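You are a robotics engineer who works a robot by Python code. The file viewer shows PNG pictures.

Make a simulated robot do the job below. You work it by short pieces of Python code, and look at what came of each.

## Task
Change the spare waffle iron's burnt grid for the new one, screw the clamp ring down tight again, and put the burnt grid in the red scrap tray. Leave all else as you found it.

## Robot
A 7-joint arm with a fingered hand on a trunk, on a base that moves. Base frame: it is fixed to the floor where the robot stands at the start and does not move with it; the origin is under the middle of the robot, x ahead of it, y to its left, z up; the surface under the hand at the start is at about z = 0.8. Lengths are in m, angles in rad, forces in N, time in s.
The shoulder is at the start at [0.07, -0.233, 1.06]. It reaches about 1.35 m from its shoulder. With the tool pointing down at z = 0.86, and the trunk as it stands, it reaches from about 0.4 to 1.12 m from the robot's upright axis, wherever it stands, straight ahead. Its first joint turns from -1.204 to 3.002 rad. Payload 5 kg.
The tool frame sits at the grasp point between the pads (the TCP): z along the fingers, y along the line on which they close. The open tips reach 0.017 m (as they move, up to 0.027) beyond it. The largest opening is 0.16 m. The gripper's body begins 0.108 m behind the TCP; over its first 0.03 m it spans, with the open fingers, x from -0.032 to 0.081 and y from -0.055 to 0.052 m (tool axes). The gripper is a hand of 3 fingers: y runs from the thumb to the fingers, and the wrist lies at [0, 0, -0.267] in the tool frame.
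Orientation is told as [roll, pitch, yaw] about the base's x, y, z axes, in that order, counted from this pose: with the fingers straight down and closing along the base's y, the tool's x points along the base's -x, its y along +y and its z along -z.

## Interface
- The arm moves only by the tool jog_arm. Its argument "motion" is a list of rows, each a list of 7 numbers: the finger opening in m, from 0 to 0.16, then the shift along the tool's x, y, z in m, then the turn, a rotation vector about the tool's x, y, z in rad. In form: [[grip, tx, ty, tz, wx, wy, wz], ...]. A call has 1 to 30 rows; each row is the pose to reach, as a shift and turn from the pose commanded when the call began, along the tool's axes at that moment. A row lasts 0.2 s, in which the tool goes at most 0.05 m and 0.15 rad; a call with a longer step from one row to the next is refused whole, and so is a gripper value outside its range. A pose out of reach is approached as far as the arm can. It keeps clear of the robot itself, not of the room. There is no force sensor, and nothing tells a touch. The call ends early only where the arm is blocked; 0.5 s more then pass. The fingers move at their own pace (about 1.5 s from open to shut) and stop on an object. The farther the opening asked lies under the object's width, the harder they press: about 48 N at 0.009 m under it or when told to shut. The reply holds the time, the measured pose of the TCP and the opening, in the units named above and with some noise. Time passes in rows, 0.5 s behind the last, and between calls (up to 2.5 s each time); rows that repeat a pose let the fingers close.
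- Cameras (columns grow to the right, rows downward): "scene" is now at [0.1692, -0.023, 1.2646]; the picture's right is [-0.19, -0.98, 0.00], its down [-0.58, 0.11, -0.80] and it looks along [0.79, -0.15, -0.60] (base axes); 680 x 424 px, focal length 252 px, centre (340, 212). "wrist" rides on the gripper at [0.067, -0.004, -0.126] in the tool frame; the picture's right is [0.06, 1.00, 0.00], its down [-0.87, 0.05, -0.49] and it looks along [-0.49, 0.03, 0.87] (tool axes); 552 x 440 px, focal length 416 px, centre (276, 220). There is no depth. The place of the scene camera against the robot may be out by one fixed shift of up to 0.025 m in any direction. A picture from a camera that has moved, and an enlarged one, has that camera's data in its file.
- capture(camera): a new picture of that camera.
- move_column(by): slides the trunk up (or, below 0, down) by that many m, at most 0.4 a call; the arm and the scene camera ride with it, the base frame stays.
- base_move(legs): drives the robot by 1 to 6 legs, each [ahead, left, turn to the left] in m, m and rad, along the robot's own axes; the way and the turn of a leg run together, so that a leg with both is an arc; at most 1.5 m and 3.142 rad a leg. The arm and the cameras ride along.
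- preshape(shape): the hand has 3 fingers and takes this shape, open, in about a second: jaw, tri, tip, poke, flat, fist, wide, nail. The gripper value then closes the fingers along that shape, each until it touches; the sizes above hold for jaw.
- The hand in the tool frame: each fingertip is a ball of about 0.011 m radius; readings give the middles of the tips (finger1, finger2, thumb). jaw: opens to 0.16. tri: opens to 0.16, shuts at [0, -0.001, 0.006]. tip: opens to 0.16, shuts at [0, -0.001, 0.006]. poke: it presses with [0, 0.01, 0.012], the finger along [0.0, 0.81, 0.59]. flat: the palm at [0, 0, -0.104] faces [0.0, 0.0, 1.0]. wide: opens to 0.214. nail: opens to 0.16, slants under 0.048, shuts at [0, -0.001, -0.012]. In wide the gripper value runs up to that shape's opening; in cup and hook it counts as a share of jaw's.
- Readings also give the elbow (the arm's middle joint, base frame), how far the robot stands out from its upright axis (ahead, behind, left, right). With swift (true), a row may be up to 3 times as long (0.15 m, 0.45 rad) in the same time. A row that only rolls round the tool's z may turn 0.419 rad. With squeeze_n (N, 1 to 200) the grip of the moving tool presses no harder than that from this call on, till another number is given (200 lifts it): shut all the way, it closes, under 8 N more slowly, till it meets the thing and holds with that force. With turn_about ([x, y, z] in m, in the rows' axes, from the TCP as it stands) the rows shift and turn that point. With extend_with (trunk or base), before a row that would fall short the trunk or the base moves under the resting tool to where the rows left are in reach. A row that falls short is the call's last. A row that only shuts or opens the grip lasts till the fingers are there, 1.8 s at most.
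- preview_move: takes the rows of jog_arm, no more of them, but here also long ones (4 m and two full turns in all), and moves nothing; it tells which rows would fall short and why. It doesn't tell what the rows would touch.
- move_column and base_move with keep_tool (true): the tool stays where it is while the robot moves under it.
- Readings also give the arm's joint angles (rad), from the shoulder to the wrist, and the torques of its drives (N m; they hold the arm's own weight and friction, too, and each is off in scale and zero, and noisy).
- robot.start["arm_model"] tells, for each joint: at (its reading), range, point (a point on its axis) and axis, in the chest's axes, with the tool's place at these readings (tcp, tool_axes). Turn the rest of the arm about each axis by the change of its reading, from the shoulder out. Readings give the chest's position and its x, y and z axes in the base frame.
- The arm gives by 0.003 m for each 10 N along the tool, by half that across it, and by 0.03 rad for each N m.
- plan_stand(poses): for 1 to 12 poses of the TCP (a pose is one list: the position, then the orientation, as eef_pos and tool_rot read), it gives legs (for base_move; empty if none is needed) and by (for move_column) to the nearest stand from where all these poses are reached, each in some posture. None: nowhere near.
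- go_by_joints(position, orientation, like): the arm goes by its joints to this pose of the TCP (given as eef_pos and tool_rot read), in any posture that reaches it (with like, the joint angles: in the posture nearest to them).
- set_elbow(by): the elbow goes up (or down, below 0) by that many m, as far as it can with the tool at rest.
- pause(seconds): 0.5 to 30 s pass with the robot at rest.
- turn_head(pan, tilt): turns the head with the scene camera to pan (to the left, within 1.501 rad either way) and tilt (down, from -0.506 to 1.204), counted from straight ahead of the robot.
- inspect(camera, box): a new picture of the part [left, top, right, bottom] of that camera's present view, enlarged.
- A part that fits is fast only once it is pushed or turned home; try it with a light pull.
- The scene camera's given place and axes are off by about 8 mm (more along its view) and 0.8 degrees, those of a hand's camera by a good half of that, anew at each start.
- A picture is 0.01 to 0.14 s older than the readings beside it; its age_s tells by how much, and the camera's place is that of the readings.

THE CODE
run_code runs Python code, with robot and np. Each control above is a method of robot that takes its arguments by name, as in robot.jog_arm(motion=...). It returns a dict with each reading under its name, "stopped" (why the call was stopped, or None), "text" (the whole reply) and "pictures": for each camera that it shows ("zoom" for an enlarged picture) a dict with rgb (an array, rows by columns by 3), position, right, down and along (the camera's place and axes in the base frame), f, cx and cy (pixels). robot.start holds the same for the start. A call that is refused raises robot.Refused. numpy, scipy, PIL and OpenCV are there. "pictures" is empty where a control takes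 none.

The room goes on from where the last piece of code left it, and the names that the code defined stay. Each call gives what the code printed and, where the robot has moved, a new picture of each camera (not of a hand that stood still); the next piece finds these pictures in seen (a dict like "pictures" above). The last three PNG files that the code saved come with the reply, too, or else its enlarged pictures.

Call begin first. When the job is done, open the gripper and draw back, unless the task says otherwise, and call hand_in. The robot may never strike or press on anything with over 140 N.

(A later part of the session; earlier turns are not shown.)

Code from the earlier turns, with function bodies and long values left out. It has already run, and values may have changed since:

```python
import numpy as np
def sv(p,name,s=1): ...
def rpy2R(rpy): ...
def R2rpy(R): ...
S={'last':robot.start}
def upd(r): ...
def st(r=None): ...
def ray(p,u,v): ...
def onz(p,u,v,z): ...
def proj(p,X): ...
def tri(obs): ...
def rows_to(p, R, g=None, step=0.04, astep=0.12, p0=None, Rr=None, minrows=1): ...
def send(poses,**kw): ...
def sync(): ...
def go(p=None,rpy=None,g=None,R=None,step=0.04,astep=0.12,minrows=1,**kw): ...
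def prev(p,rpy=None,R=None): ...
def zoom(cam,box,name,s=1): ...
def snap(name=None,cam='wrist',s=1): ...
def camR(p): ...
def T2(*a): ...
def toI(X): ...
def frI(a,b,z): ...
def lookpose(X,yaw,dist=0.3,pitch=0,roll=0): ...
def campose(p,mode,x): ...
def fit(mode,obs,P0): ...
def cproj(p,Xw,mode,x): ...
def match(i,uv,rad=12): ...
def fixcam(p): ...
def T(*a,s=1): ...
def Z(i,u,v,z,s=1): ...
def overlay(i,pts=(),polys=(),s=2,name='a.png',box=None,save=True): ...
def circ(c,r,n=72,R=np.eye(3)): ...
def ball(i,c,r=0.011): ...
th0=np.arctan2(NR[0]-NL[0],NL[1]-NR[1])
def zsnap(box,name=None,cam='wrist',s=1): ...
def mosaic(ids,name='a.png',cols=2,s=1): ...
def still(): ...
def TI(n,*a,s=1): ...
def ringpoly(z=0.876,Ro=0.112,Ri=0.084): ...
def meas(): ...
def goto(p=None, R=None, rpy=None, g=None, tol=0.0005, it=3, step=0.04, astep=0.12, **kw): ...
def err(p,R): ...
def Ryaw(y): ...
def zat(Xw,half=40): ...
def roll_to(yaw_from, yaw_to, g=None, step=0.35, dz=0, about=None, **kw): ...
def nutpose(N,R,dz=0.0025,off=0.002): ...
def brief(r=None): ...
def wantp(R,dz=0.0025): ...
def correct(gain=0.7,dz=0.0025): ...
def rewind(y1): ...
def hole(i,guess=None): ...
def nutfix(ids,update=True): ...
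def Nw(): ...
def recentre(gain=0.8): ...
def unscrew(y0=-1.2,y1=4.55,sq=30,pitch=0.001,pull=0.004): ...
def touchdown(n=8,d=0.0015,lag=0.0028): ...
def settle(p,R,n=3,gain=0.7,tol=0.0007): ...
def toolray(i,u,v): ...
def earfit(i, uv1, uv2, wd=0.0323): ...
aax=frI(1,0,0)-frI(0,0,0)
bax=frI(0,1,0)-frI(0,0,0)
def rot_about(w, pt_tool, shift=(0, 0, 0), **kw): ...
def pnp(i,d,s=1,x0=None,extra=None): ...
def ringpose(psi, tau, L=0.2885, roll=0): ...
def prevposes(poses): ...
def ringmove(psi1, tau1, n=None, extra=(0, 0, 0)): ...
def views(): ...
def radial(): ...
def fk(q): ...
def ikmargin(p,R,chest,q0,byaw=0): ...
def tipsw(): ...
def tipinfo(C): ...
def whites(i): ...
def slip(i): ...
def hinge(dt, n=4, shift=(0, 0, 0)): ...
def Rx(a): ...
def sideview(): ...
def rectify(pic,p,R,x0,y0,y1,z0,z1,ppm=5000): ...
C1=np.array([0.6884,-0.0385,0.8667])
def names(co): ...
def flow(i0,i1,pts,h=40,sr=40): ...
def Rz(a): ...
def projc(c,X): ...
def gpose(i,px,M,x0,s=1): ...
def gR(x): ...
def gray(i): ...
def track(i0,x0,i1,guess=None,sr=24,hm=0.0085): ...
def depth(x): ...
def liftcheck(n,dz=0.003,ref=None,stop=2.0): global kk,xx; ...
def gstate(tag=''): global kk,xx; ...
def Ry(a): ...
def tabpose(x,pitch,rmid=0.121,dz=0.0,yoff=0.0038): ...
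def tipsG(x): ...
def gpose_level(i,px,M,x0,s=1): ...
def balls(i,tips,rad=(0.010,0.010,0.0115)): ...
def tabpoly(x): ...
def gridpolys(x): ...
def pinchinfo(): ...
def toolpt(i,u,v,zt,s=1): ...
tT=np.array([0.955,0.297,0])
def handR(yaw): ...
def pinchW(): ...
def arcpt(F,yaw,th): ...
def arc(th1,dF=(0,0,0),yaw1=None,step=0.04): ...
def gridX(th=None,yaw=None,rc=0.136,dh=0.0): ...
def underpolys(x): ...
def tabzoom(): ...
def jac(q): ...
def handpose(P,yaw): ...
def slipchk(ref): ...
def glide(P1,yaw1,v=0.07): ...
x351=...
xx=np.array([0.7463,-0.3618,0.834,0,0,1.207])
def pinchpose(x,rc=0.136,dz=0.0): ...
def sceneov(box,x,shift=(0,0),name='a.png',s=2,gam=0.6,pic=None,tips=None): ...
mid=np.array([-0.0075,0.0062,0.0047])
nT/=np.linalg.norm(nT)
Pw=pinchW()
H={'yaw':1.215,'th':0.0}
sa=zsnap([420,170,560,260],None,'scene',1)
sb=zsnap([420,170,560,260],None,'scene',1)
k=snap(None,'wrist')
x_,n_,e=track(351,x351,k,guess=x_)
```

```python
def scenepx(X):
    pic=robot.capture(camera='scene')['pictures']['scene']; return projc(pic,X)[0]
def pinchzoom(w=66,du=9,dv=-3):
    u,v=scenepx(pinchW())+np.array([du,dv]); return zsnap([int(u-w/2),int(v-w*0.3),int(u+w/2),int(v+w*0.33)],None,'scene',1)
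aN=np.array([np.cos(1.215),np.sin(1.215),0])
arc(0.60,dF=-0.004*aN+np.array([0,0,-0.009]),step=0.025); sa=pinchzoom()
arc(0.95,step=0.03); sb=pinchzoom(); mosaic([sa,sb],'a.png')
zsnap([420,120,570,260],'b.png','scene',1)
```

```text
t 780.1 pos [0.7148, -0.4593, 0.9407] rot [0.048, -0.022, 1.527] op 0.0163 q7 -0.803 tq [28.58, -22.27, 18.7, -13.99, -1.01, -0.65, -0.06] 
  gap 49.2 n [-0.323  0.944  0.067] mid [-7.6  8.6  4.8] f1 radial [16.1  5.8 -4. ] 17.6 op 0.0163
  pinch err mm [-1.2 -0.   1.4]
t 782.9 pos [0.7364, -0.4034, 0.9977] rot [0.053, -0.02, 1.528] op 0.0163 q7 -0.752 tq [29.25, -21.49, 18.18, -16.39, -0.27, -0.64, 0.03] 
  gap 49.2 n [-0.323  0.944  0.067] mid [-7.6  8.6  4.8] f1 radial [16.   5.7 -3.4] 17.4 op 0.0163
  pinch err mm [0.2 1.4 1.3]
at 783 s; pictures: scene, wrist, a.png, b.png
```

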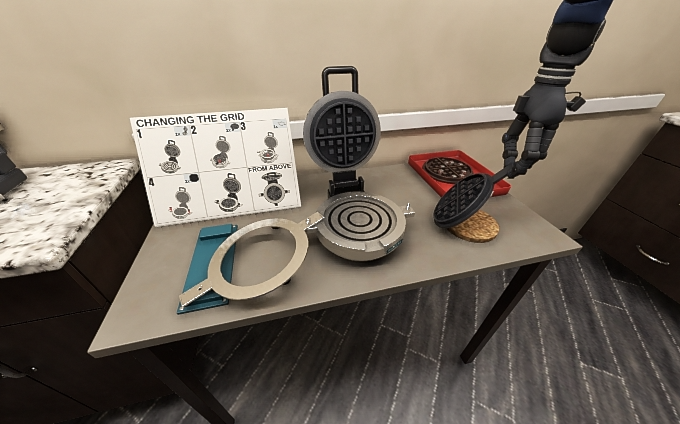

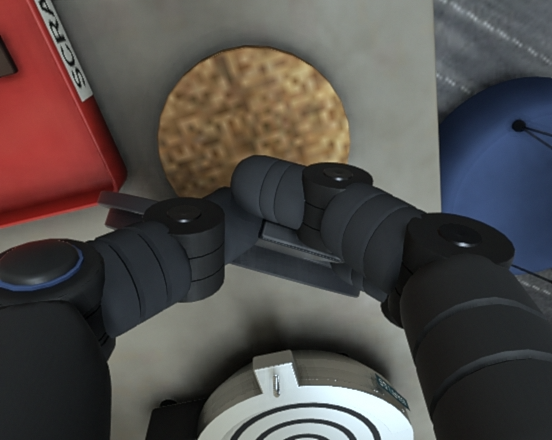

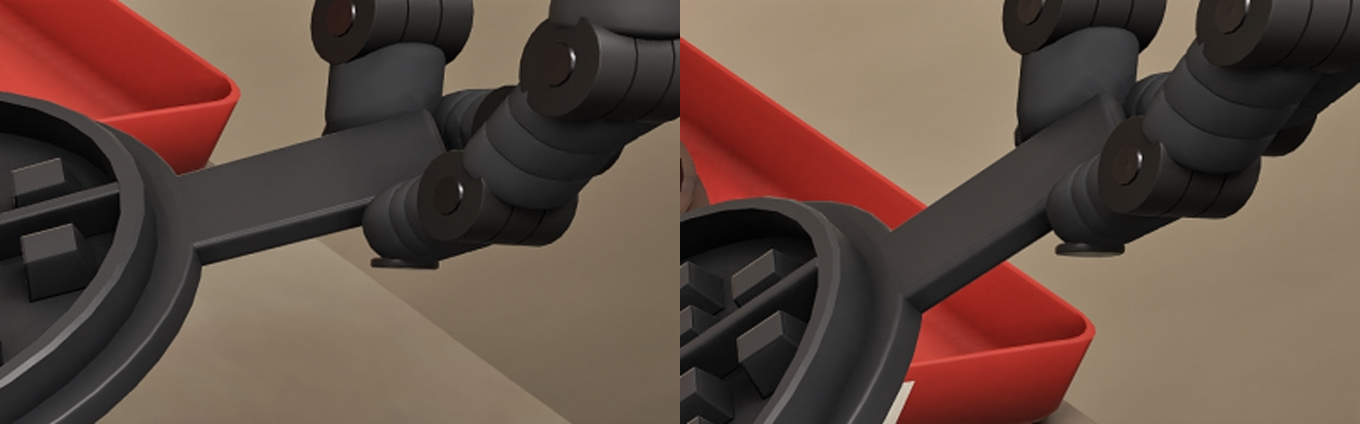

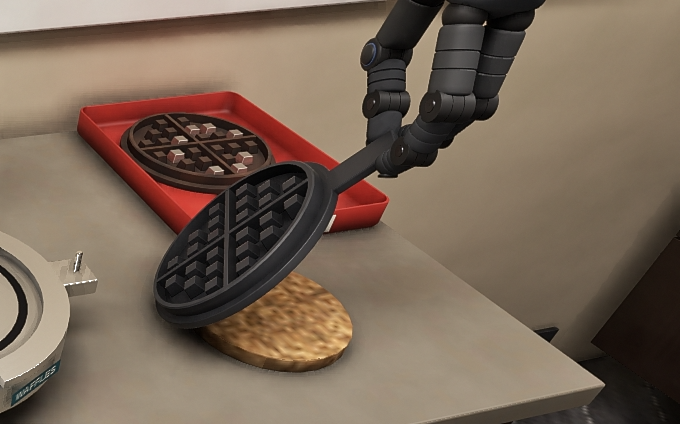

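```python
mid=np.array([-0.0076,0.0082,0.0047]); H['off']+= (handR(H['yaw'])@np.array([0,0.002,0]))*np.array([1,1,0])*0
H['F']=H['F']+handR(H['yaw'])@np.array([0,0.002,0])
arc(1.3,step=0.03); sa=pinchzoom()
arc(1.56,step=0.03); sb=pinchzoom()
ka=zsnap([176,140,376,300],None,'wrist',1)
for _ in range(4):
    go(S['p']+np.array([0,0,0.002])); brief()
kb=zsnap([176,140,376,300],None,'wrist',1); print(flow(ka,kb,[(270,280),(420,330)],h=35,sr=20))
upd(robot.pause(seconds=1.5)); brief()
ke=zsnap([176,140,376,300],None,'wrist',1); print(flow(kb,ke,[(270,280),(420,330)],h=35,sr=20))
sc=pinchzoom()
mosaic([sa,sc],'a.png'); mosaic([ka,ke],'b.png')
```

```text
t 785.7 pos [0.76, -0.3367, 1.0317] rot [0.05, -0.021, 1.529] op 0.0151 q7 -0.675 tq [31.11, -18.33, 18.73, -19.85, -0.19, -0.55, -0.06] 
  gap 50.1 n [-0.308  0.949  0.072] mid [-7.9  8.   4.6] f1 radial [15.6  5.3 -3.5] 16.9 op 0.0151
  pinch err mm [-2.1 -1.3  1.5]
t 787.8 pos [0.7815, -0.2785, 1.039] rot [0.05, -0.019, 1.529] op 0.0152 q7 -0.616 tq [32.59, -14.1, 16.61, -19.52, -0.1, -0.7, -0.02] 
  gap 49.1 n [-0.293  0.955  0.039] mid [-7.4  7.4  5.4] f1 radial [15.7  5.  -5.1] 17.3 op 0.0152
  pinch err mm [-1.5  0.4  1.3]
t 788.4 pos [0.7832, -0.2788, 1.0395] rot [0.05, -0.019, 1.529] op 0.0151 q7 -0.616 tq [34.1, -14.12, 18.49, -20.92, -0.2, -0.55, -0.06] 
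t 788.9 pos [0.7821, -0.279, 1.0427] rot [0.049, -0.021, 1.527] op 0.0148 q7 -0.621 tq [35.45, -14.57, 18.78, -19.57, -0.36, -0.59, -0.01] 
t 789.4 pos [0.783, -0.2801, 1.0445] rot [0.049, -0.021, 1.527] op 0.0148 q7 -0.623 tq [35.18, -15.77, 18.97, -21.21, -0.6, -0.45, -0.18] 
t 789.9 pos [0.784, -0.2783, 1.0456] rot [0.049, -0.021, 1.527] op 0.0148 q7 -0.625 tq [35.38, -15.01, 19.01, -21.64, -0.35, -0.44, -0.14] 
[(-6, -4, 1.0), (-3, -2, 0.99)]
t 791.4 pos [0.784, -0.2783, 1.0454] rot [0.049, -0.021, 1.527] op 0.0148 q7 -0.625 tq [35.58, -15.37, 20.34, -21.44, -0.18, -0.42, -0.08] 
[(1, -1, 1.0), (0, 0, 1.0)]
at 791 s; pictures: scene, wrist, a.png, b.png
```

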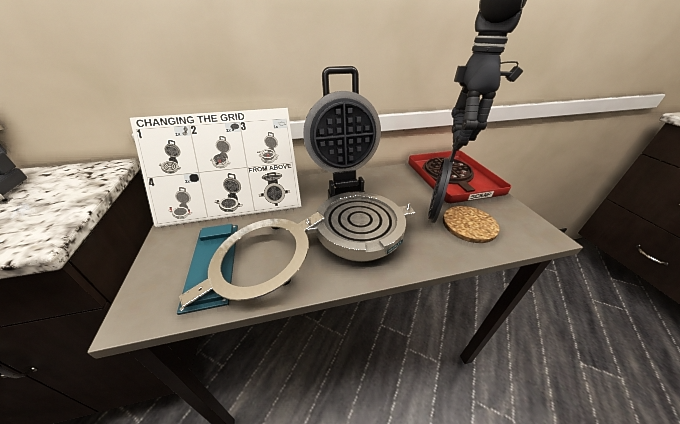

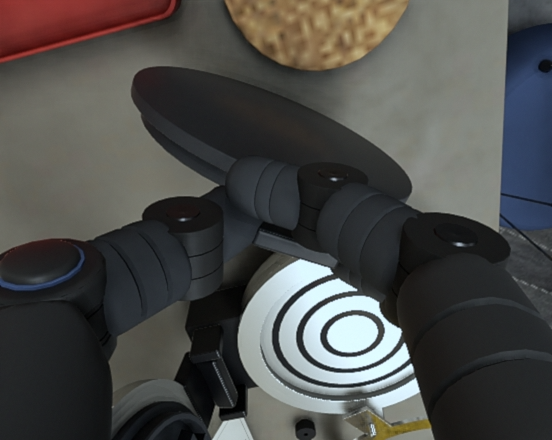

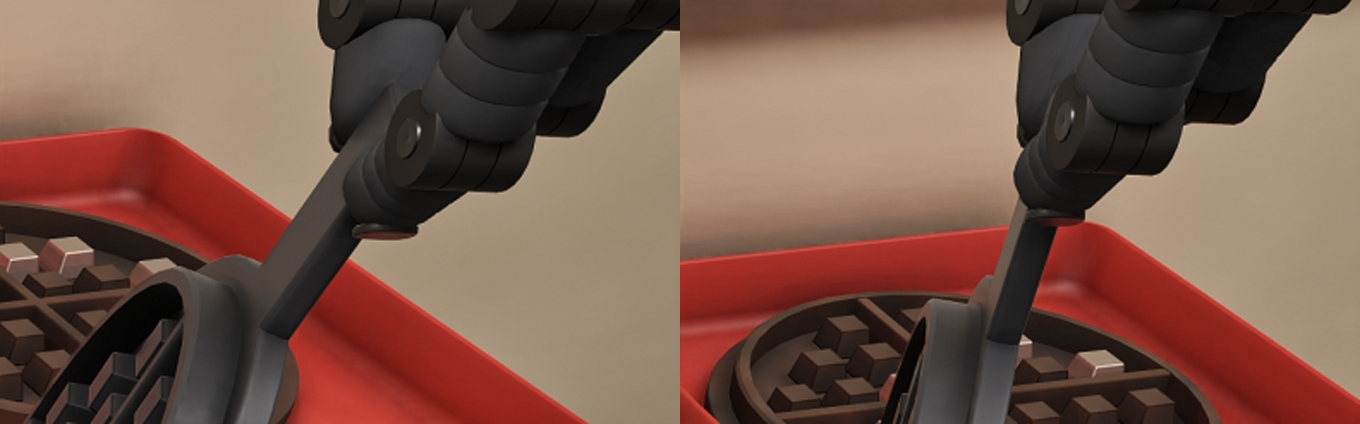

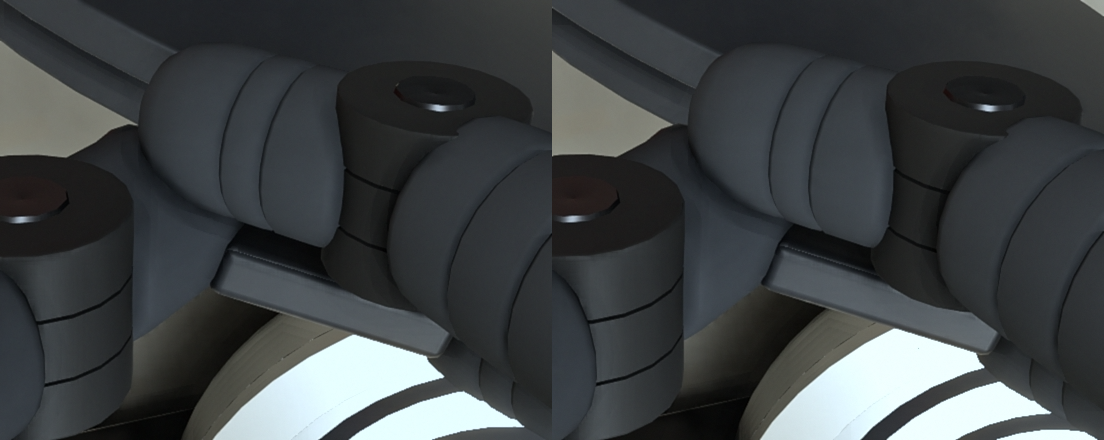

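```python
def slipchk(ref):
    k=zsnap([176,140,376,300],None,'wrist',1); print('  slip px',flow(ref,k,[(260,275),(410,325)],h=25,sr=25)); return k
P_=S['p']+S['R']@mid
glide(np.array([P_[0],P_[1],1.142]),H['yaw'],v=0.05); slipchk(ke)
glide(frI(0.02,-0.17,1.142),0.65,v=0.05); slipchk(ke)
glide(frI(0.058,0.0,1.14),th0,v=0.06); slipchk(ke)
k=snap(None,'wrist'); print(k)
overlay(k,polys=[circ(C1,0.0963),circ(C1,0.12)]+underpolys(gridX(th=1.62,rc=0.138)),s=2,name='a.png')
zsnap([300,110,440,270],'b.png','scene',1)
```

```text
t 795.1 pos [0.7821, -0.2796, 1.1476] rot [0.049, -0.021, 1.527] op 0.0145 q7 -0.728 tq [34.11, -14.97, 16.0, -25.11, -0.43, -0.43, 0.01] 
  pinch I [ 0.0242 -0.247   1.1435]
  slip px [(-5, -5, 0.9), (5, 2, 0.94)]
t 800.1 pos [0.7536, -0.2112, 1.1483] rot [0.055, -0.023, 0.959] op 0.014 q7 0.01 tq [31.87, -12.2, 15.37, -24.94, -0.24, -0.54, -0.01] 
  pinch I [ 0.0194 -0.172   1.1442]
  slip px [(9, 2, 0.95), (-25, -10, 0.57)]
t 804.9 pos [0.7432, -0.0374, 1.1459] rot [0.057, -0.024, 0.557] op 0.0135 q7 0.689 tq [33.76, -3.24, 17.36, -25.43, 0.5, -0.82, 0.15] 
  pinch I [ 0.0562 -0.002   1.1419]
  slip px [(-9, -4, 0.97), (-25, -12, 0.39)]
373
at 805 s; pictures: scene, wrist, a.png, b.png
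```

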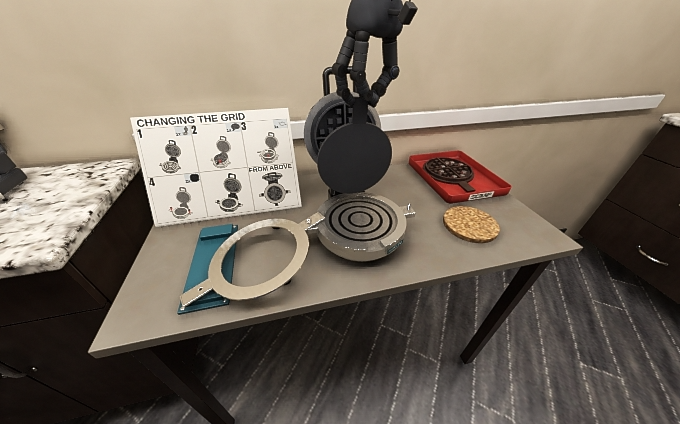

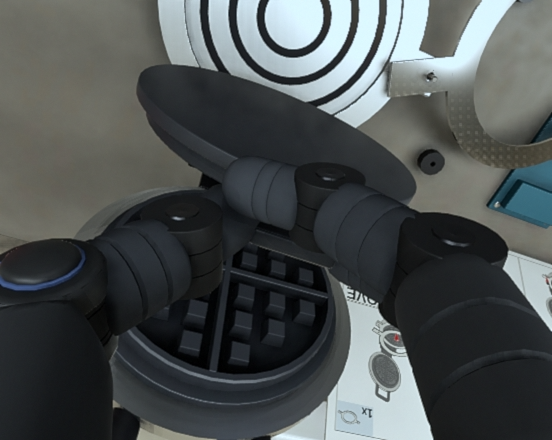

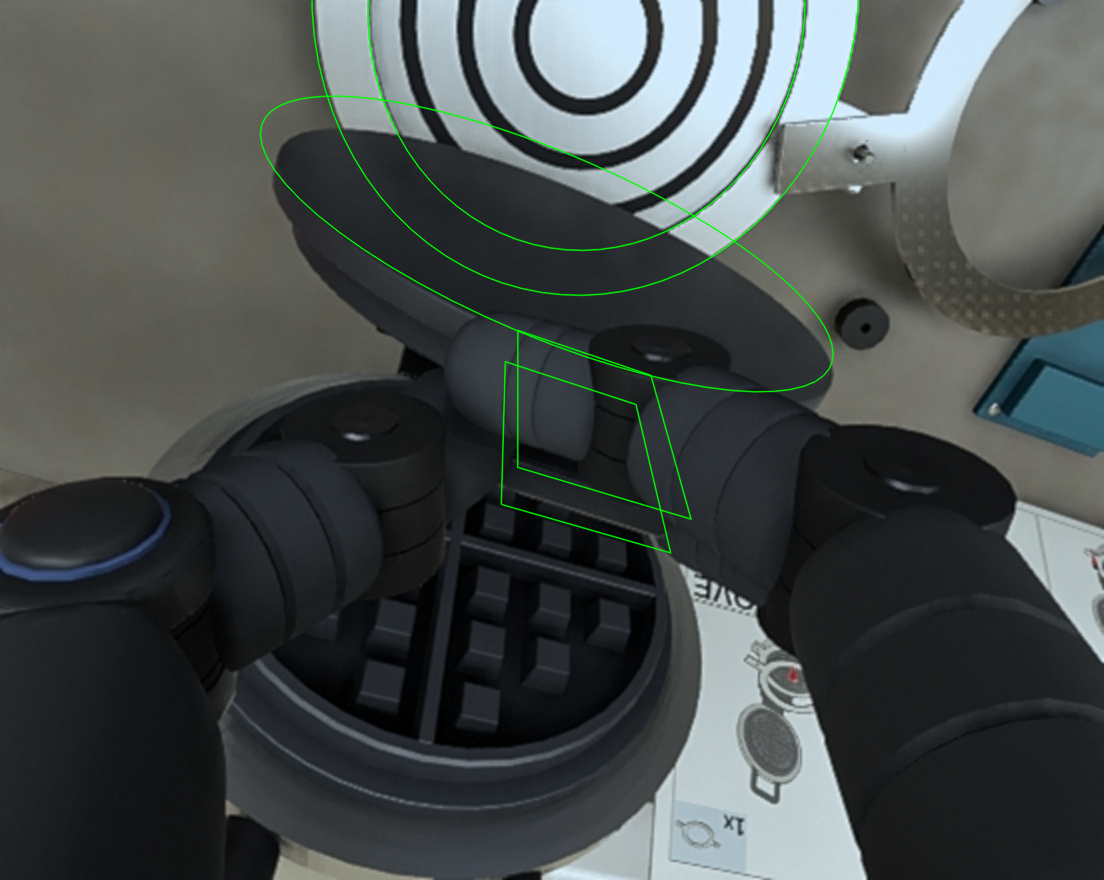

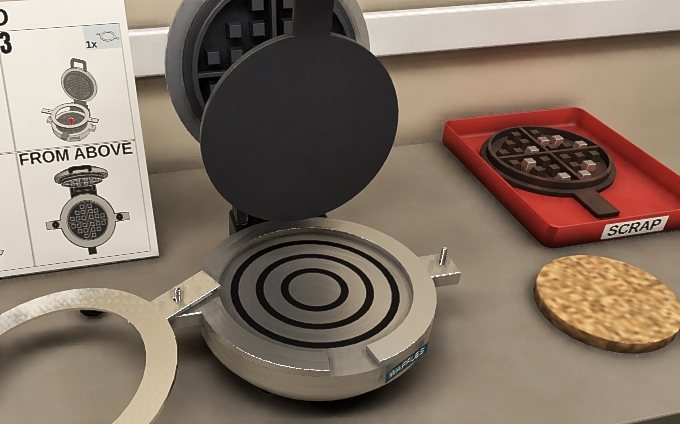

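```python
glide(frI(0.056,0.001,1.103),th0,v=0.04); pinchinfo()
for _ in range(8):
    go(S['p']+np.array([0,0,-0.0025])); print(np.round(pinchW()[2],4),np.round(S['p'][2]-S['last']['eef_pos'][2],4),S['last']['joint torques'][:4])
    if S['p'][2]-S['last']['eef_pos'][2]<-0.003: break
k=snap(None,'wrist'); print(k)
overlay(k,polys=[circ(C1,0.0963),circ(C1,0.12)]+underpolys(gridX(th=1.57,rc=0.139)),s=2,name='a.png')
zsnap([300,110,440,270],'b.png','scene',1)
```

```text
t 806.8 pos [0.7432, -0.0355, 1.1101] rot [0.058, -0.021, 0.556] op 0.0134 q7 0.738 tq [34.31, -4.13, 17.42, -25.16, 0.35, -0.76, -0.12] 
  pinch I [ 5.660e-02 -1.000e-04  1.106e+00]
  gap 50.0 n [-0.3    0.954  0.004] mid [-7.7  6.4  5. ] f1 radial [16.9  5.3 -5.6] 18.6 op 0.0134
1.1051 -0.0046 [34.95, -3.23, 17.16, -25.63]
375
at 807 s; pictures: scene, wrist, a.png, b.png
```

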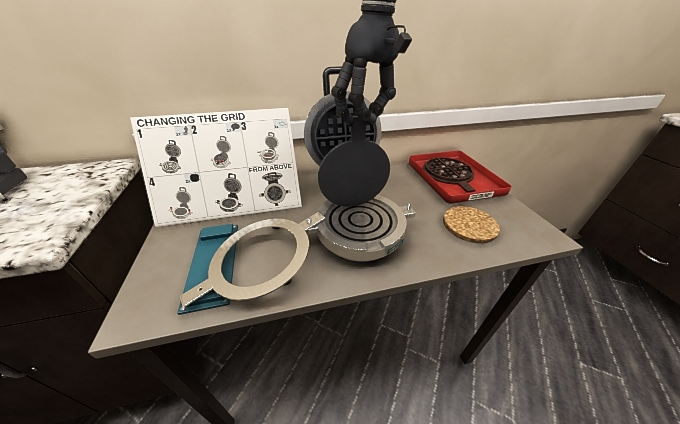

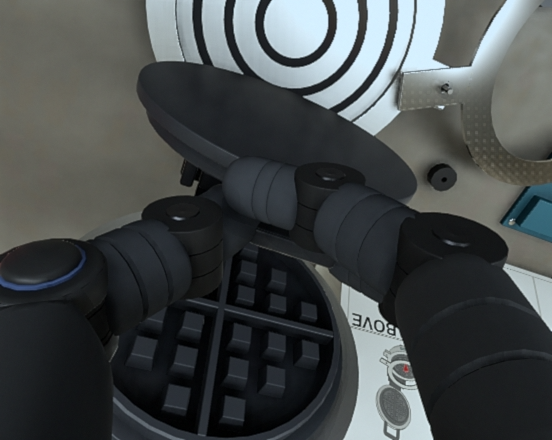

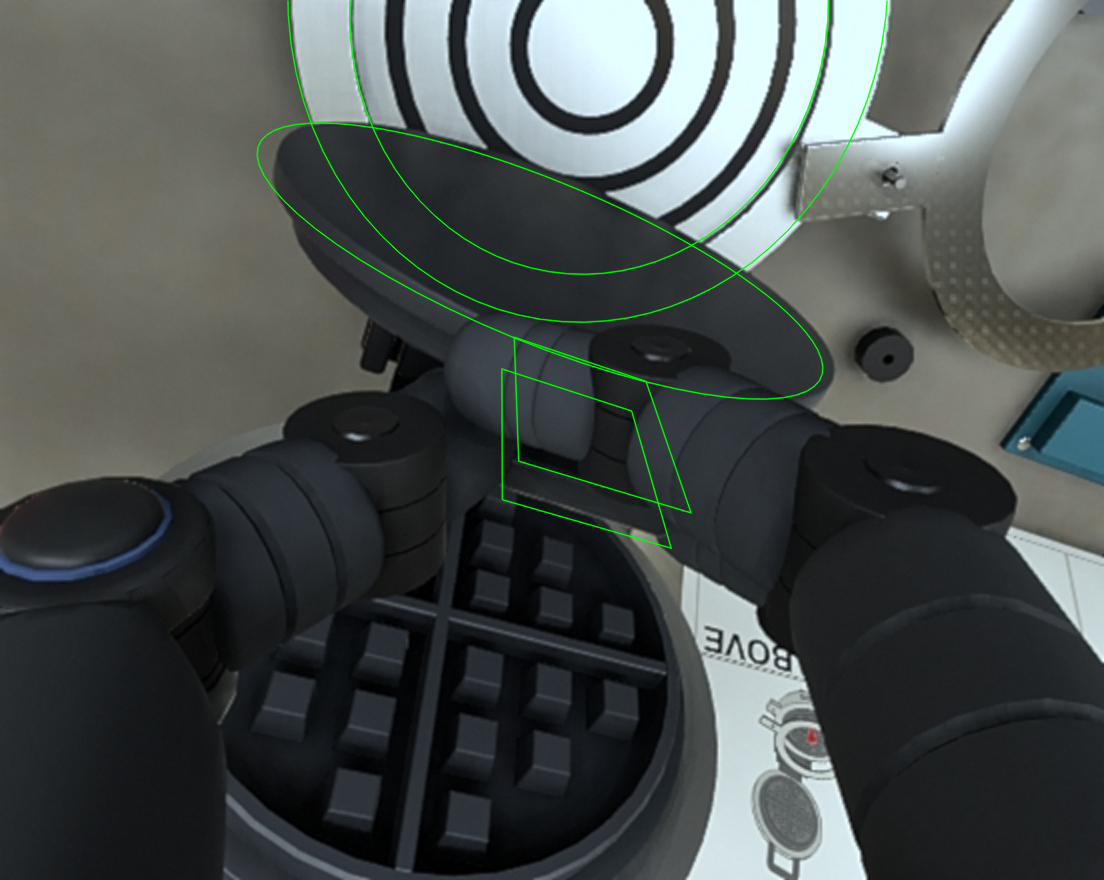

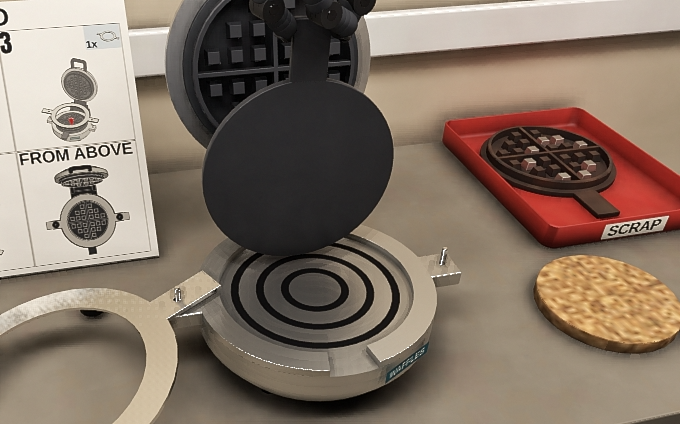

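```python
Pc=S['p']+S['R']@mid
mid=np.array([-0.0077,0.0066,0.005]); nT=np.array([-0.302,0.953,0.028]); nT/=np.linalg.norm(nT)
go(Pc-handR(th0)@mid,R=handR(th0),astep=0.008); brief()
for _ in range(9):
    go(S['p']+np.array([0,0,-0.0025])); tq=S['last']['joint torques']; print(np.round(toI(pinchW()),4),np.round(S['p'][2]-S['last']['eef_pos'][2],4),tq[:4])
    if tq[0]<29.0: break
k=snap(None,'wrist'); print(k); pinchinfo()
overlay(k,polys=[circ(C1,0.0963),circ(C1,0.12)]+underpolys(gridX(th=1.57,rc=0.139)),s=2,name='a.png')
zsnap([300,110,440,270],'b.png','scene',1)
```

```text
t 808.4 pos [0.7397, -0.0344, 1.1085] rot [0.033, -0.013, 0.551] op 0.0134 q7 0.747 tq [34.44, -3.54, 17.35, -24.11, 0.21, -0.63, 0.04] 
[5.6400e-02 8.0000e-04 1.1007e+00] -0.0026 [33.68, -2.72, 18.12, -24.79]
[5.6000e-02 6.0000e-04 1.0974e+00] -0.0018 [34.73, -3.46, 16.89, -24.56]
[ 5.5400e-02 -5.0000e-04  1.0982e+00] -0.0051 [31.09, -3.99, 16.14, -22.64]
[ 5.5000e-02 -6.0000e-04  1.0979e+00] -0.0072 [30.5, -4.8, 14.34, -21.04]
[ 5.4800e-02 -8.0000e-04  1.0963e+00] -0.0081 [26.67, -5.45, 11.66, -17.73]
377
  gap 50.0 n [-0.314  0.949  0.026] mid [-7.4  6.5  4.4] f1 radial [16.2  5.5 -4.6] 17.7 op 0.0135
at 811 s; pictures: scene, wrist, a.png, b.png
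```

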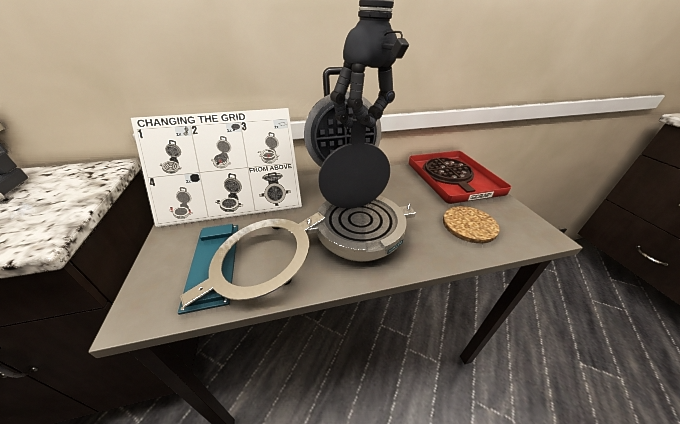

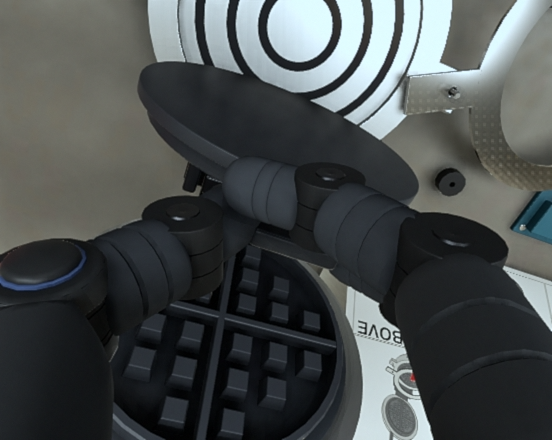

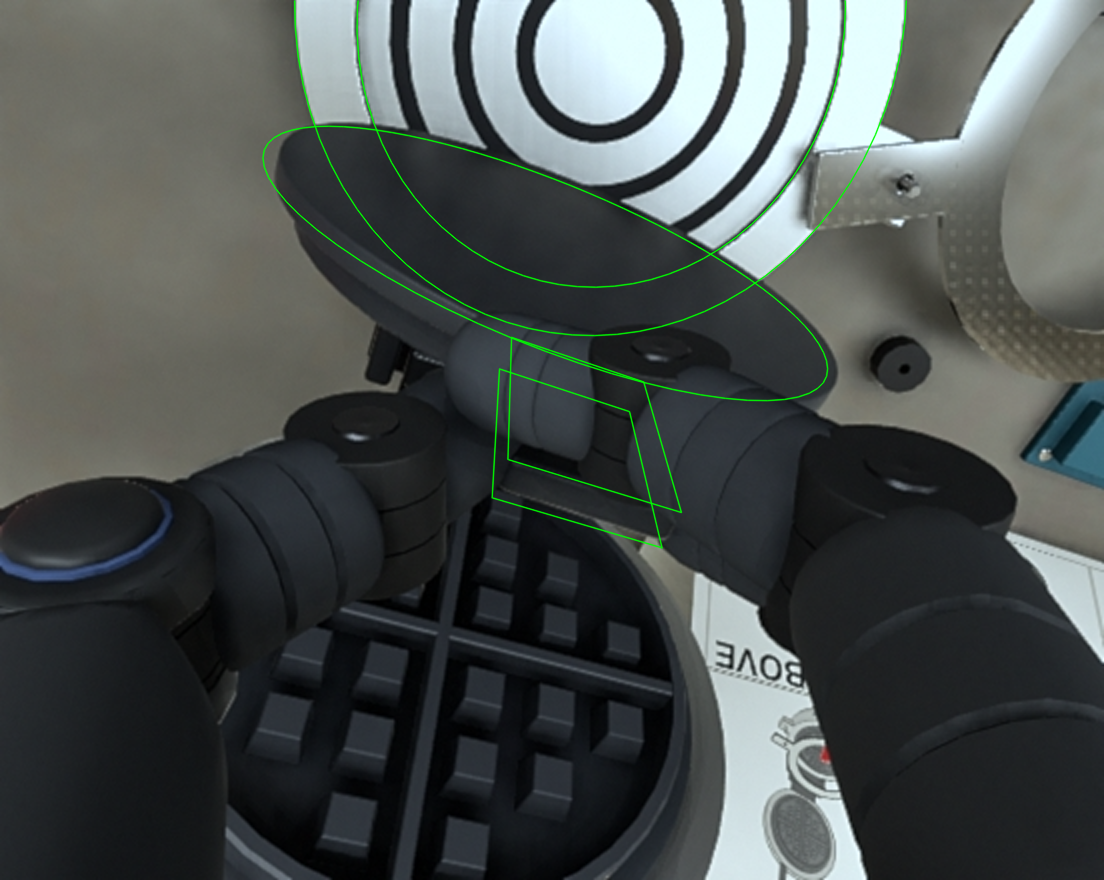

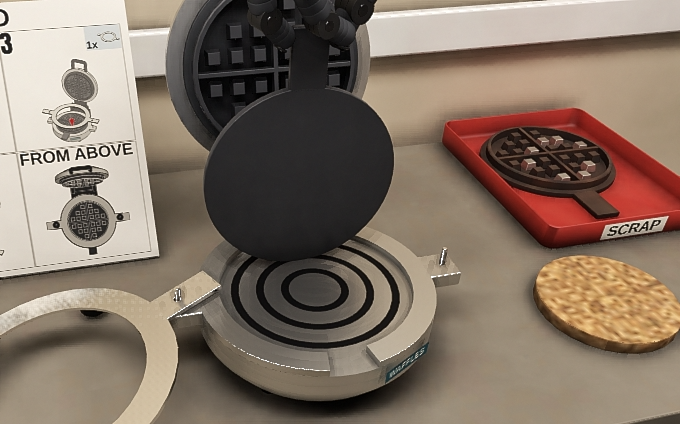

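```python
LF=0.237
H['th']=1.57; H['yaw']=th0
H['F']=pinchW()-arcpt(np.zeros(3),th0,1.57); print(toI(H['F'])); H['F'][2]=0.8595
H['off']=S['p']-np.array(S['last']['eef_pos']); print(H['off']); H['off'][2]=-0.004
arc(1.25,step=0.03)
H['off'][2]=-0.002
arc(0.5,step=0.035)
k=snap(None,'wrist'); print(k)
overlay(k,polys=[circ(C1,0.0963),circ(C1,0.12)]+gridpolys(gridX(rc=0.141)),s=2,name='a.png')
zsnap([300,150,440,280],'b.png','scene',1)
```

```text
[ 5.06931151e-02 -7.94820209e-04  8.59262288e-01]
[ 0.00081464  0.00208908 -0.00814323]
t 813.6 pos [0.6685, -0.051, 1.0899] rot [0.029, -0.02, 0.549] op 0.0134 q7 0.89 tq [25.39, -7.33, 12.67, -19.99, -0.15, -0.88, 0.07] 
  gap 49.5 n [-0.307  0.952 -0.006] mid [-7.6  6.7  5.2] f1 radial [16.6  5.3 -6.1] 18.4 op 0.0134
  pinch err mm [ 0.5  2.4 -0.5]
t 818.4 pos [0.5375, -0.0857, 0.9815] rot [0.03, -0.016, 0.55] op 0.0135 q7 1.178 tq [24.75, -9.48, 13.89, -19.07, -0.15, -1.05, 0.07] 
  gap 50.1 n [-0.295  0.955  0.024] mid [-7.8  6.2  4.5] f1 radial [15.8  5.  -5.3] 17.4 op 0.0135
  pinch err mm [ 0.7  0.7 -0. ]
379
at 818 s; pictures: scene, wrist, a.png, b.png
```

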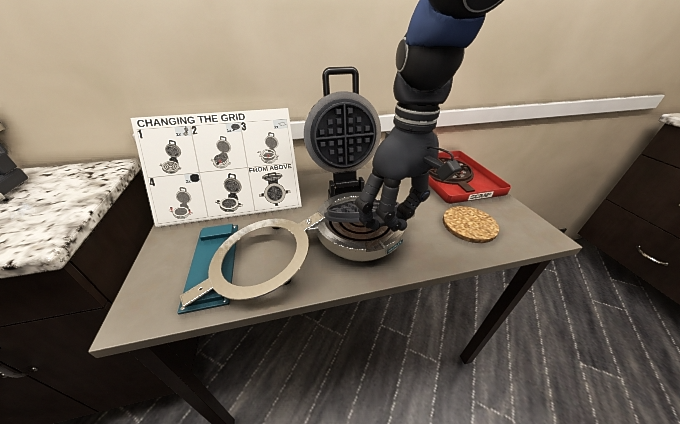

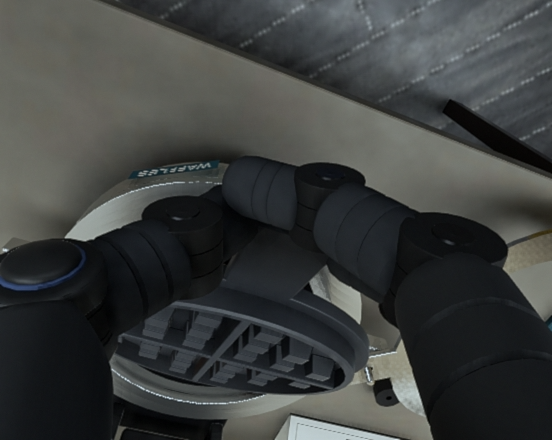

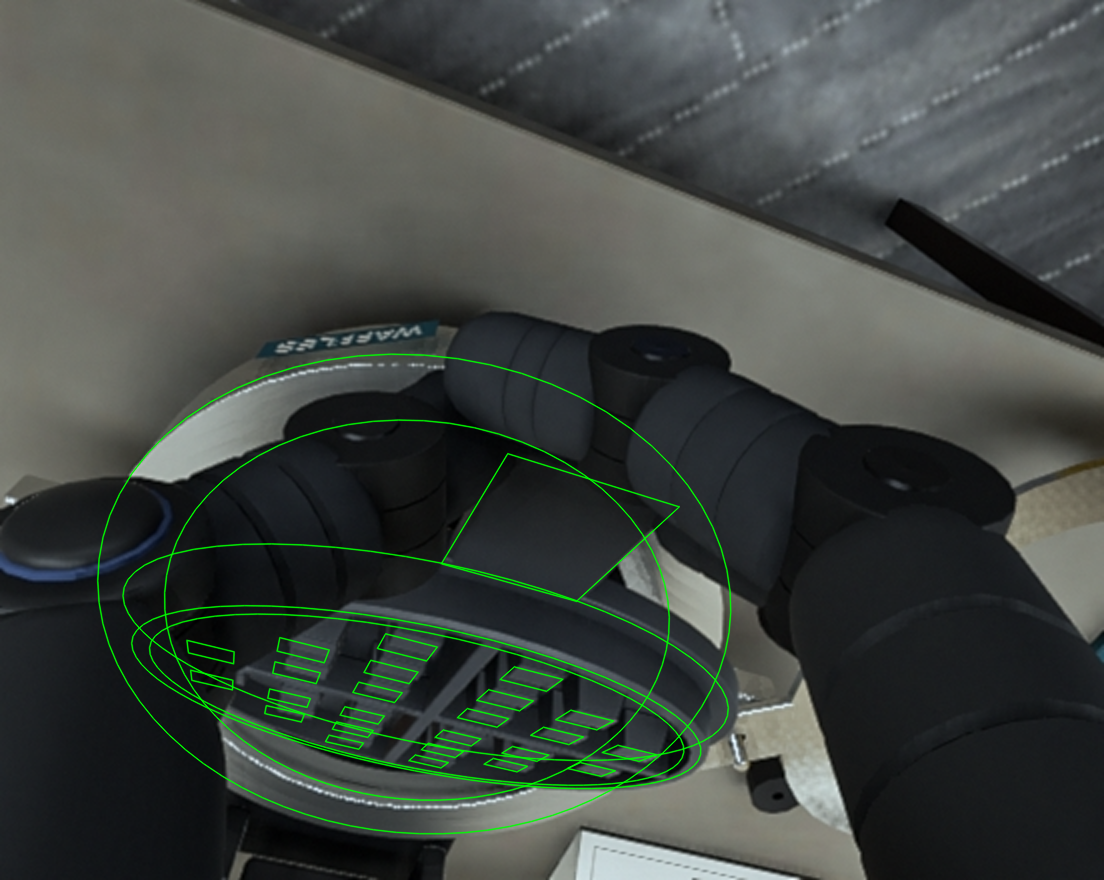

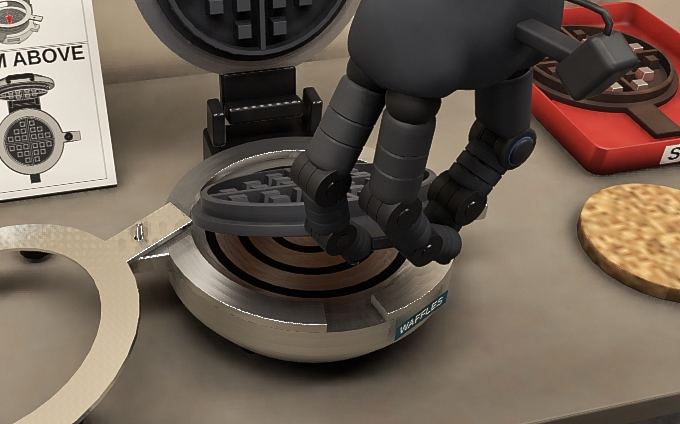

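```python
H['off'][2]=0.0
arc(0.2,dF=-0.001*bax,step=0.03)
arc(0.115,step=0.02)
k=snap(None,'wrist'); print(k)
overlay(k,polys=[circ(C1,0.0963),circ(C1,0.12)]+gridpolys(gridX(rc=0.141)),s=2,name='a.png')
zsnap([295,180,425,285],'b.png','scene',2)
```

```text
t 820.9 pos [0.5132, -0.0912, 0.9172] rot [0.03, -0.016, 0.551] op 0.0135 q7 1.246 tq [24.53, -8.69, 14.65, -16.31, -0.39, -0.68, -0.03] 
  gap 50.1 n [-0.295  0.955  0.024] mid [-7.8  6.2  4.5] f1 radial [15.8  5.  -5.3] 17.4 op 0.0135
  pinch err mm [0.8 2.4 1.8]
t 822.4 pos [0.5116, -0.0926, 0.8966] rot [0.03, -0.016, 0.55] op 0.0135 q7 1.257 tq [26.33, -8.59, 14.73, -13.94, -0.42, -0.62, -0.12] 
  gap 50.1 n [-0.295  0.955  0.024] mid [-7.8  6.2  4.5] f1 radial [15.8  5.  -5.3] 17.4 op 0.0135
  pinch err mm [2.6 1.9 1. ]
381
at 822 s; pictures: scene, wrist, a.png, b.png
```

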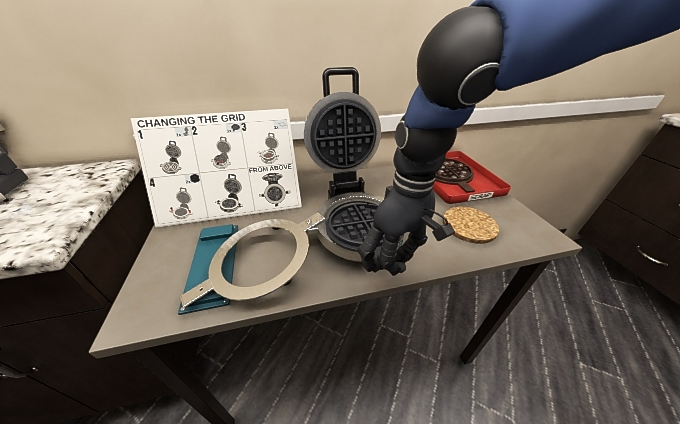

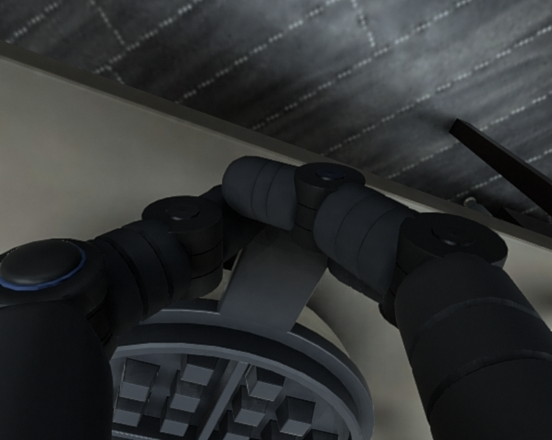

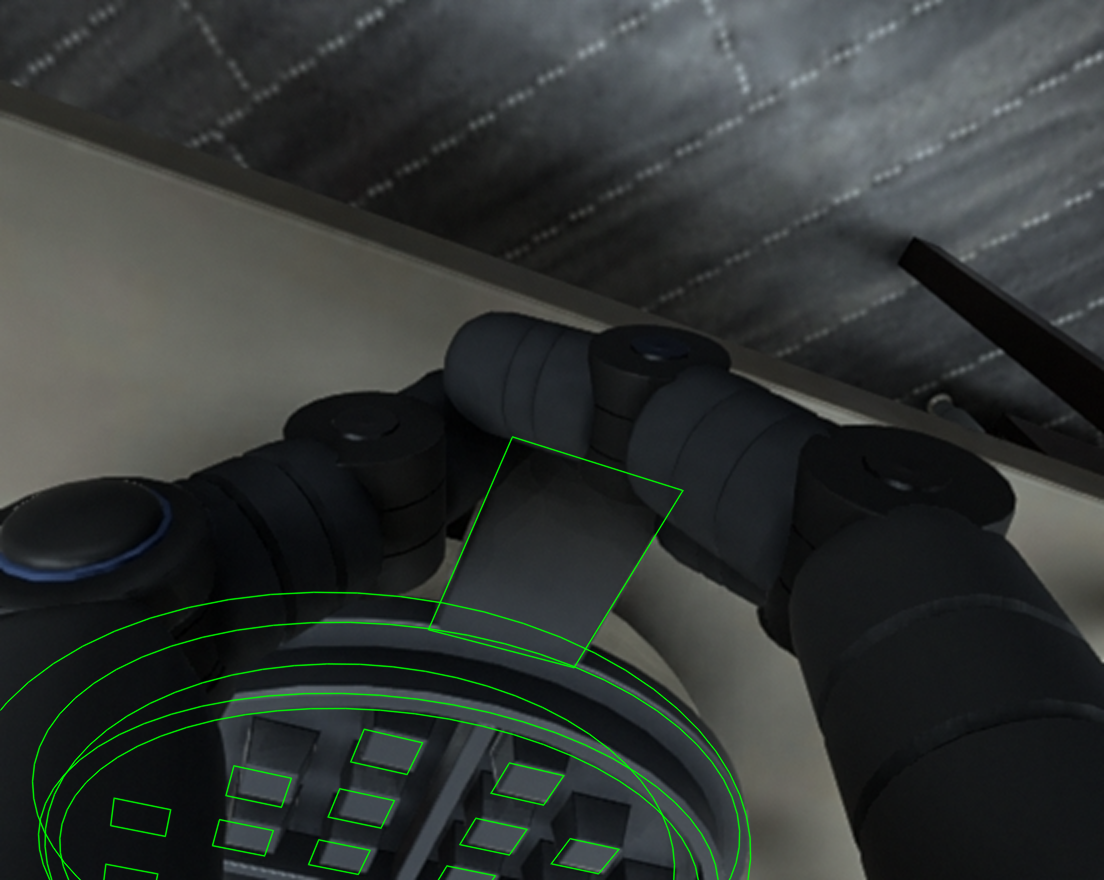

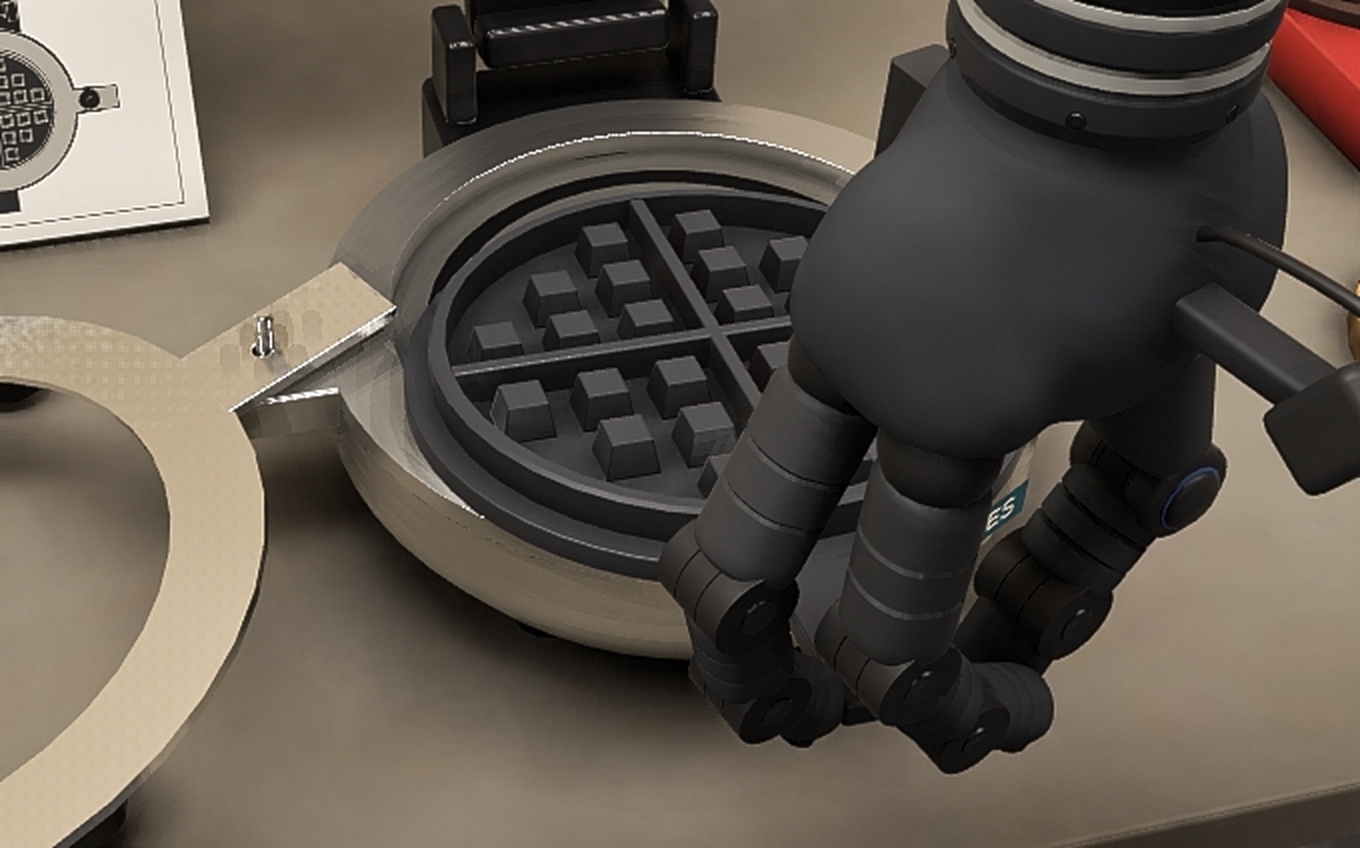

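```python
print(toI(pinchW()))
H['off']-=np.array([0.0015,0.0022,0.0])
ims=[]
arc(0.10,dF=0.020*aax,step=0.02); print(toI(pinchW())); ims.append(zsnap([295,190,375,250],None,'scene',1))
arc(0.095,dF=0.012*aax,step=0.015); print(toI(pinchW())); ims.append(zsnap([295,190,375,250],None,'scene',1))
mosaic(ims,'a.png')
```

```text
[-1.81229530e-01 -6.34306310e-04  8.91924029e-01]
t 823.8 pos [0.527, -0.0906, 0.8927] rot [0.03, -0.015, 0.551] op 0.0135 q7 1.22 tq [27.03, -8.78, 14.53, -15.06, -0.23, -1.0, -0.1] 
  gap 50.1 n [-0.295  0.955  0.024] mid [-7.8  6.2  4.5] f1 radial [15.8  5.  -5.3] 17.4 op 0.0135
  pinch err mm [-0.9 -0.9  0.6]
[-0.16582021 -0.00244823  0.88801626]
t 824.8 pos [0.5393, -0.0876, 0.8944] rot [0.03, -0.015, 0.55] op 0.0135 q7 1.203 tq [26.49, -9.09, 13.99, -14.73, -0.11, -1.07, -0.08] 
  gap 50.1 n [-0.295  0.955  0.024] mid [-7.8  6.2  4.5] f1 radial [15.8  5.  -5.3] 17.4 op 0.0135
  pinch err mm [-0.1 -0.8  3.5]
[-0.15315121 -0.0025454   0.88971626]
at 825 s; pictures: scene, wrist, a.png
```

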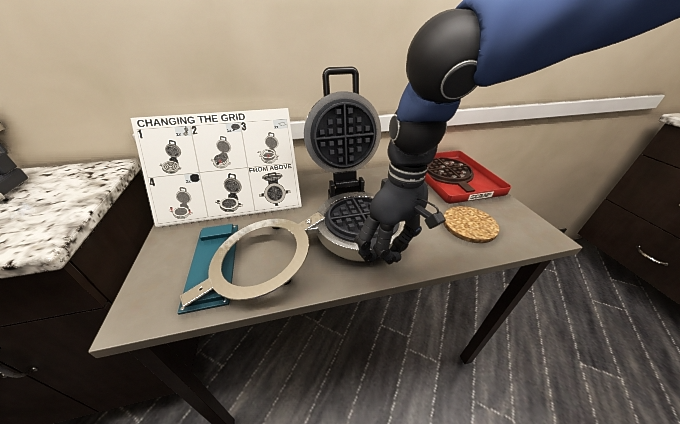

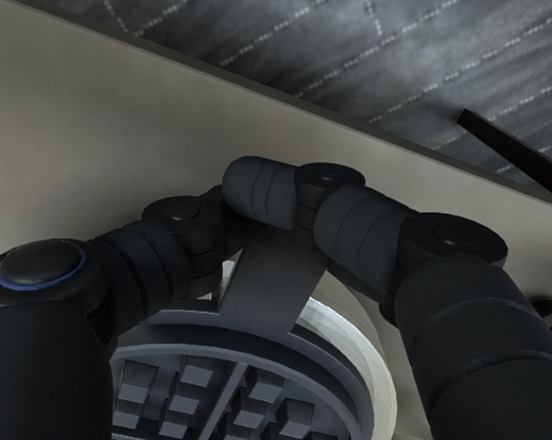

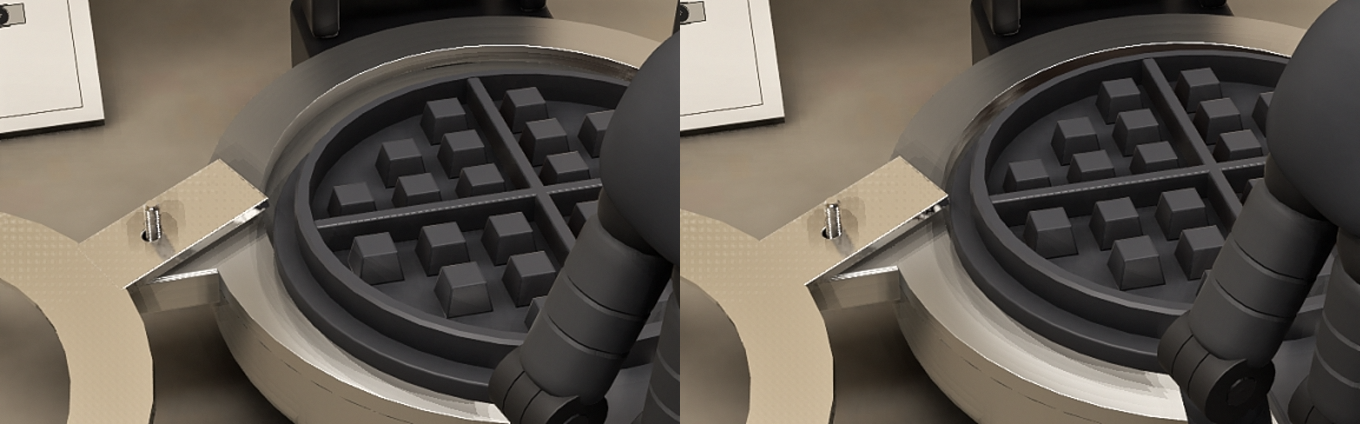

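```python
go(S['p']+np.array([0,0,-0.002])+0.001*bax)
for _ in range(6):
    go(S['p']+0.003*aax); tq=S['last']['joint torques']; print(np.round(toI(pinchW()),4),np.round(toI(S['p']+S['R']@mid),4),tq)
    if tq[5]<-1.9: break
k=snap(None,'wrist'); print(k)
overlay(k,polys=[circ(C1,0.0963),circ(C1,0.12)]+gridpolys(gridX(th=0.1,rc=0.141)),s=2,name='a.png')
zsnap([295,180,425,285],'b.png','scene',2)
```

```text
[-0.1502 -0.001   0.8863] [-1.505e-01 -7.000e-04  8.842e-01] [26.45, -8.58, 14.79, -14.91, -0.08, -0.76, -0.03]
[-0.1476 -0.0009  0.8863] [-1.475e-01 -7.000e-04  8.842e-01] [27.42, -9.1, 14.47, -15.07, 0.0, -0.83, -0.13]
[-0.1442 -0.0014  0.8866] [-1.445e-01 -7.000e-04  8.842e-01] [26.86, -8.19, 15.95, -15.06, 0.06, -0.9, 0.13]
[-0.1402 -0.0013  0.886 ] [-1.415e-01 -7.000e-04  8.842e-01] [27.72, -8.12, 15.61, -14.21, 0.06, -0.79, 0.04]
[-0.1374 -0.001   0.8866] [-1.385e-01 -7.000e-04  8.842e-01] [28.23, -8.91, 15.86, -16.52, 0.89, -1.3, -0.16]
[-1.364e-01 -4.000e-04  8.861e-01] [-1.355e-01 -7.000e-04  8.842e-01] [27.78, -8.98, 17.47, -22.69, 1.22, -2.62, 0.14]
385
at 829 s; pictures: scene, wrist, a.png, b.png
```

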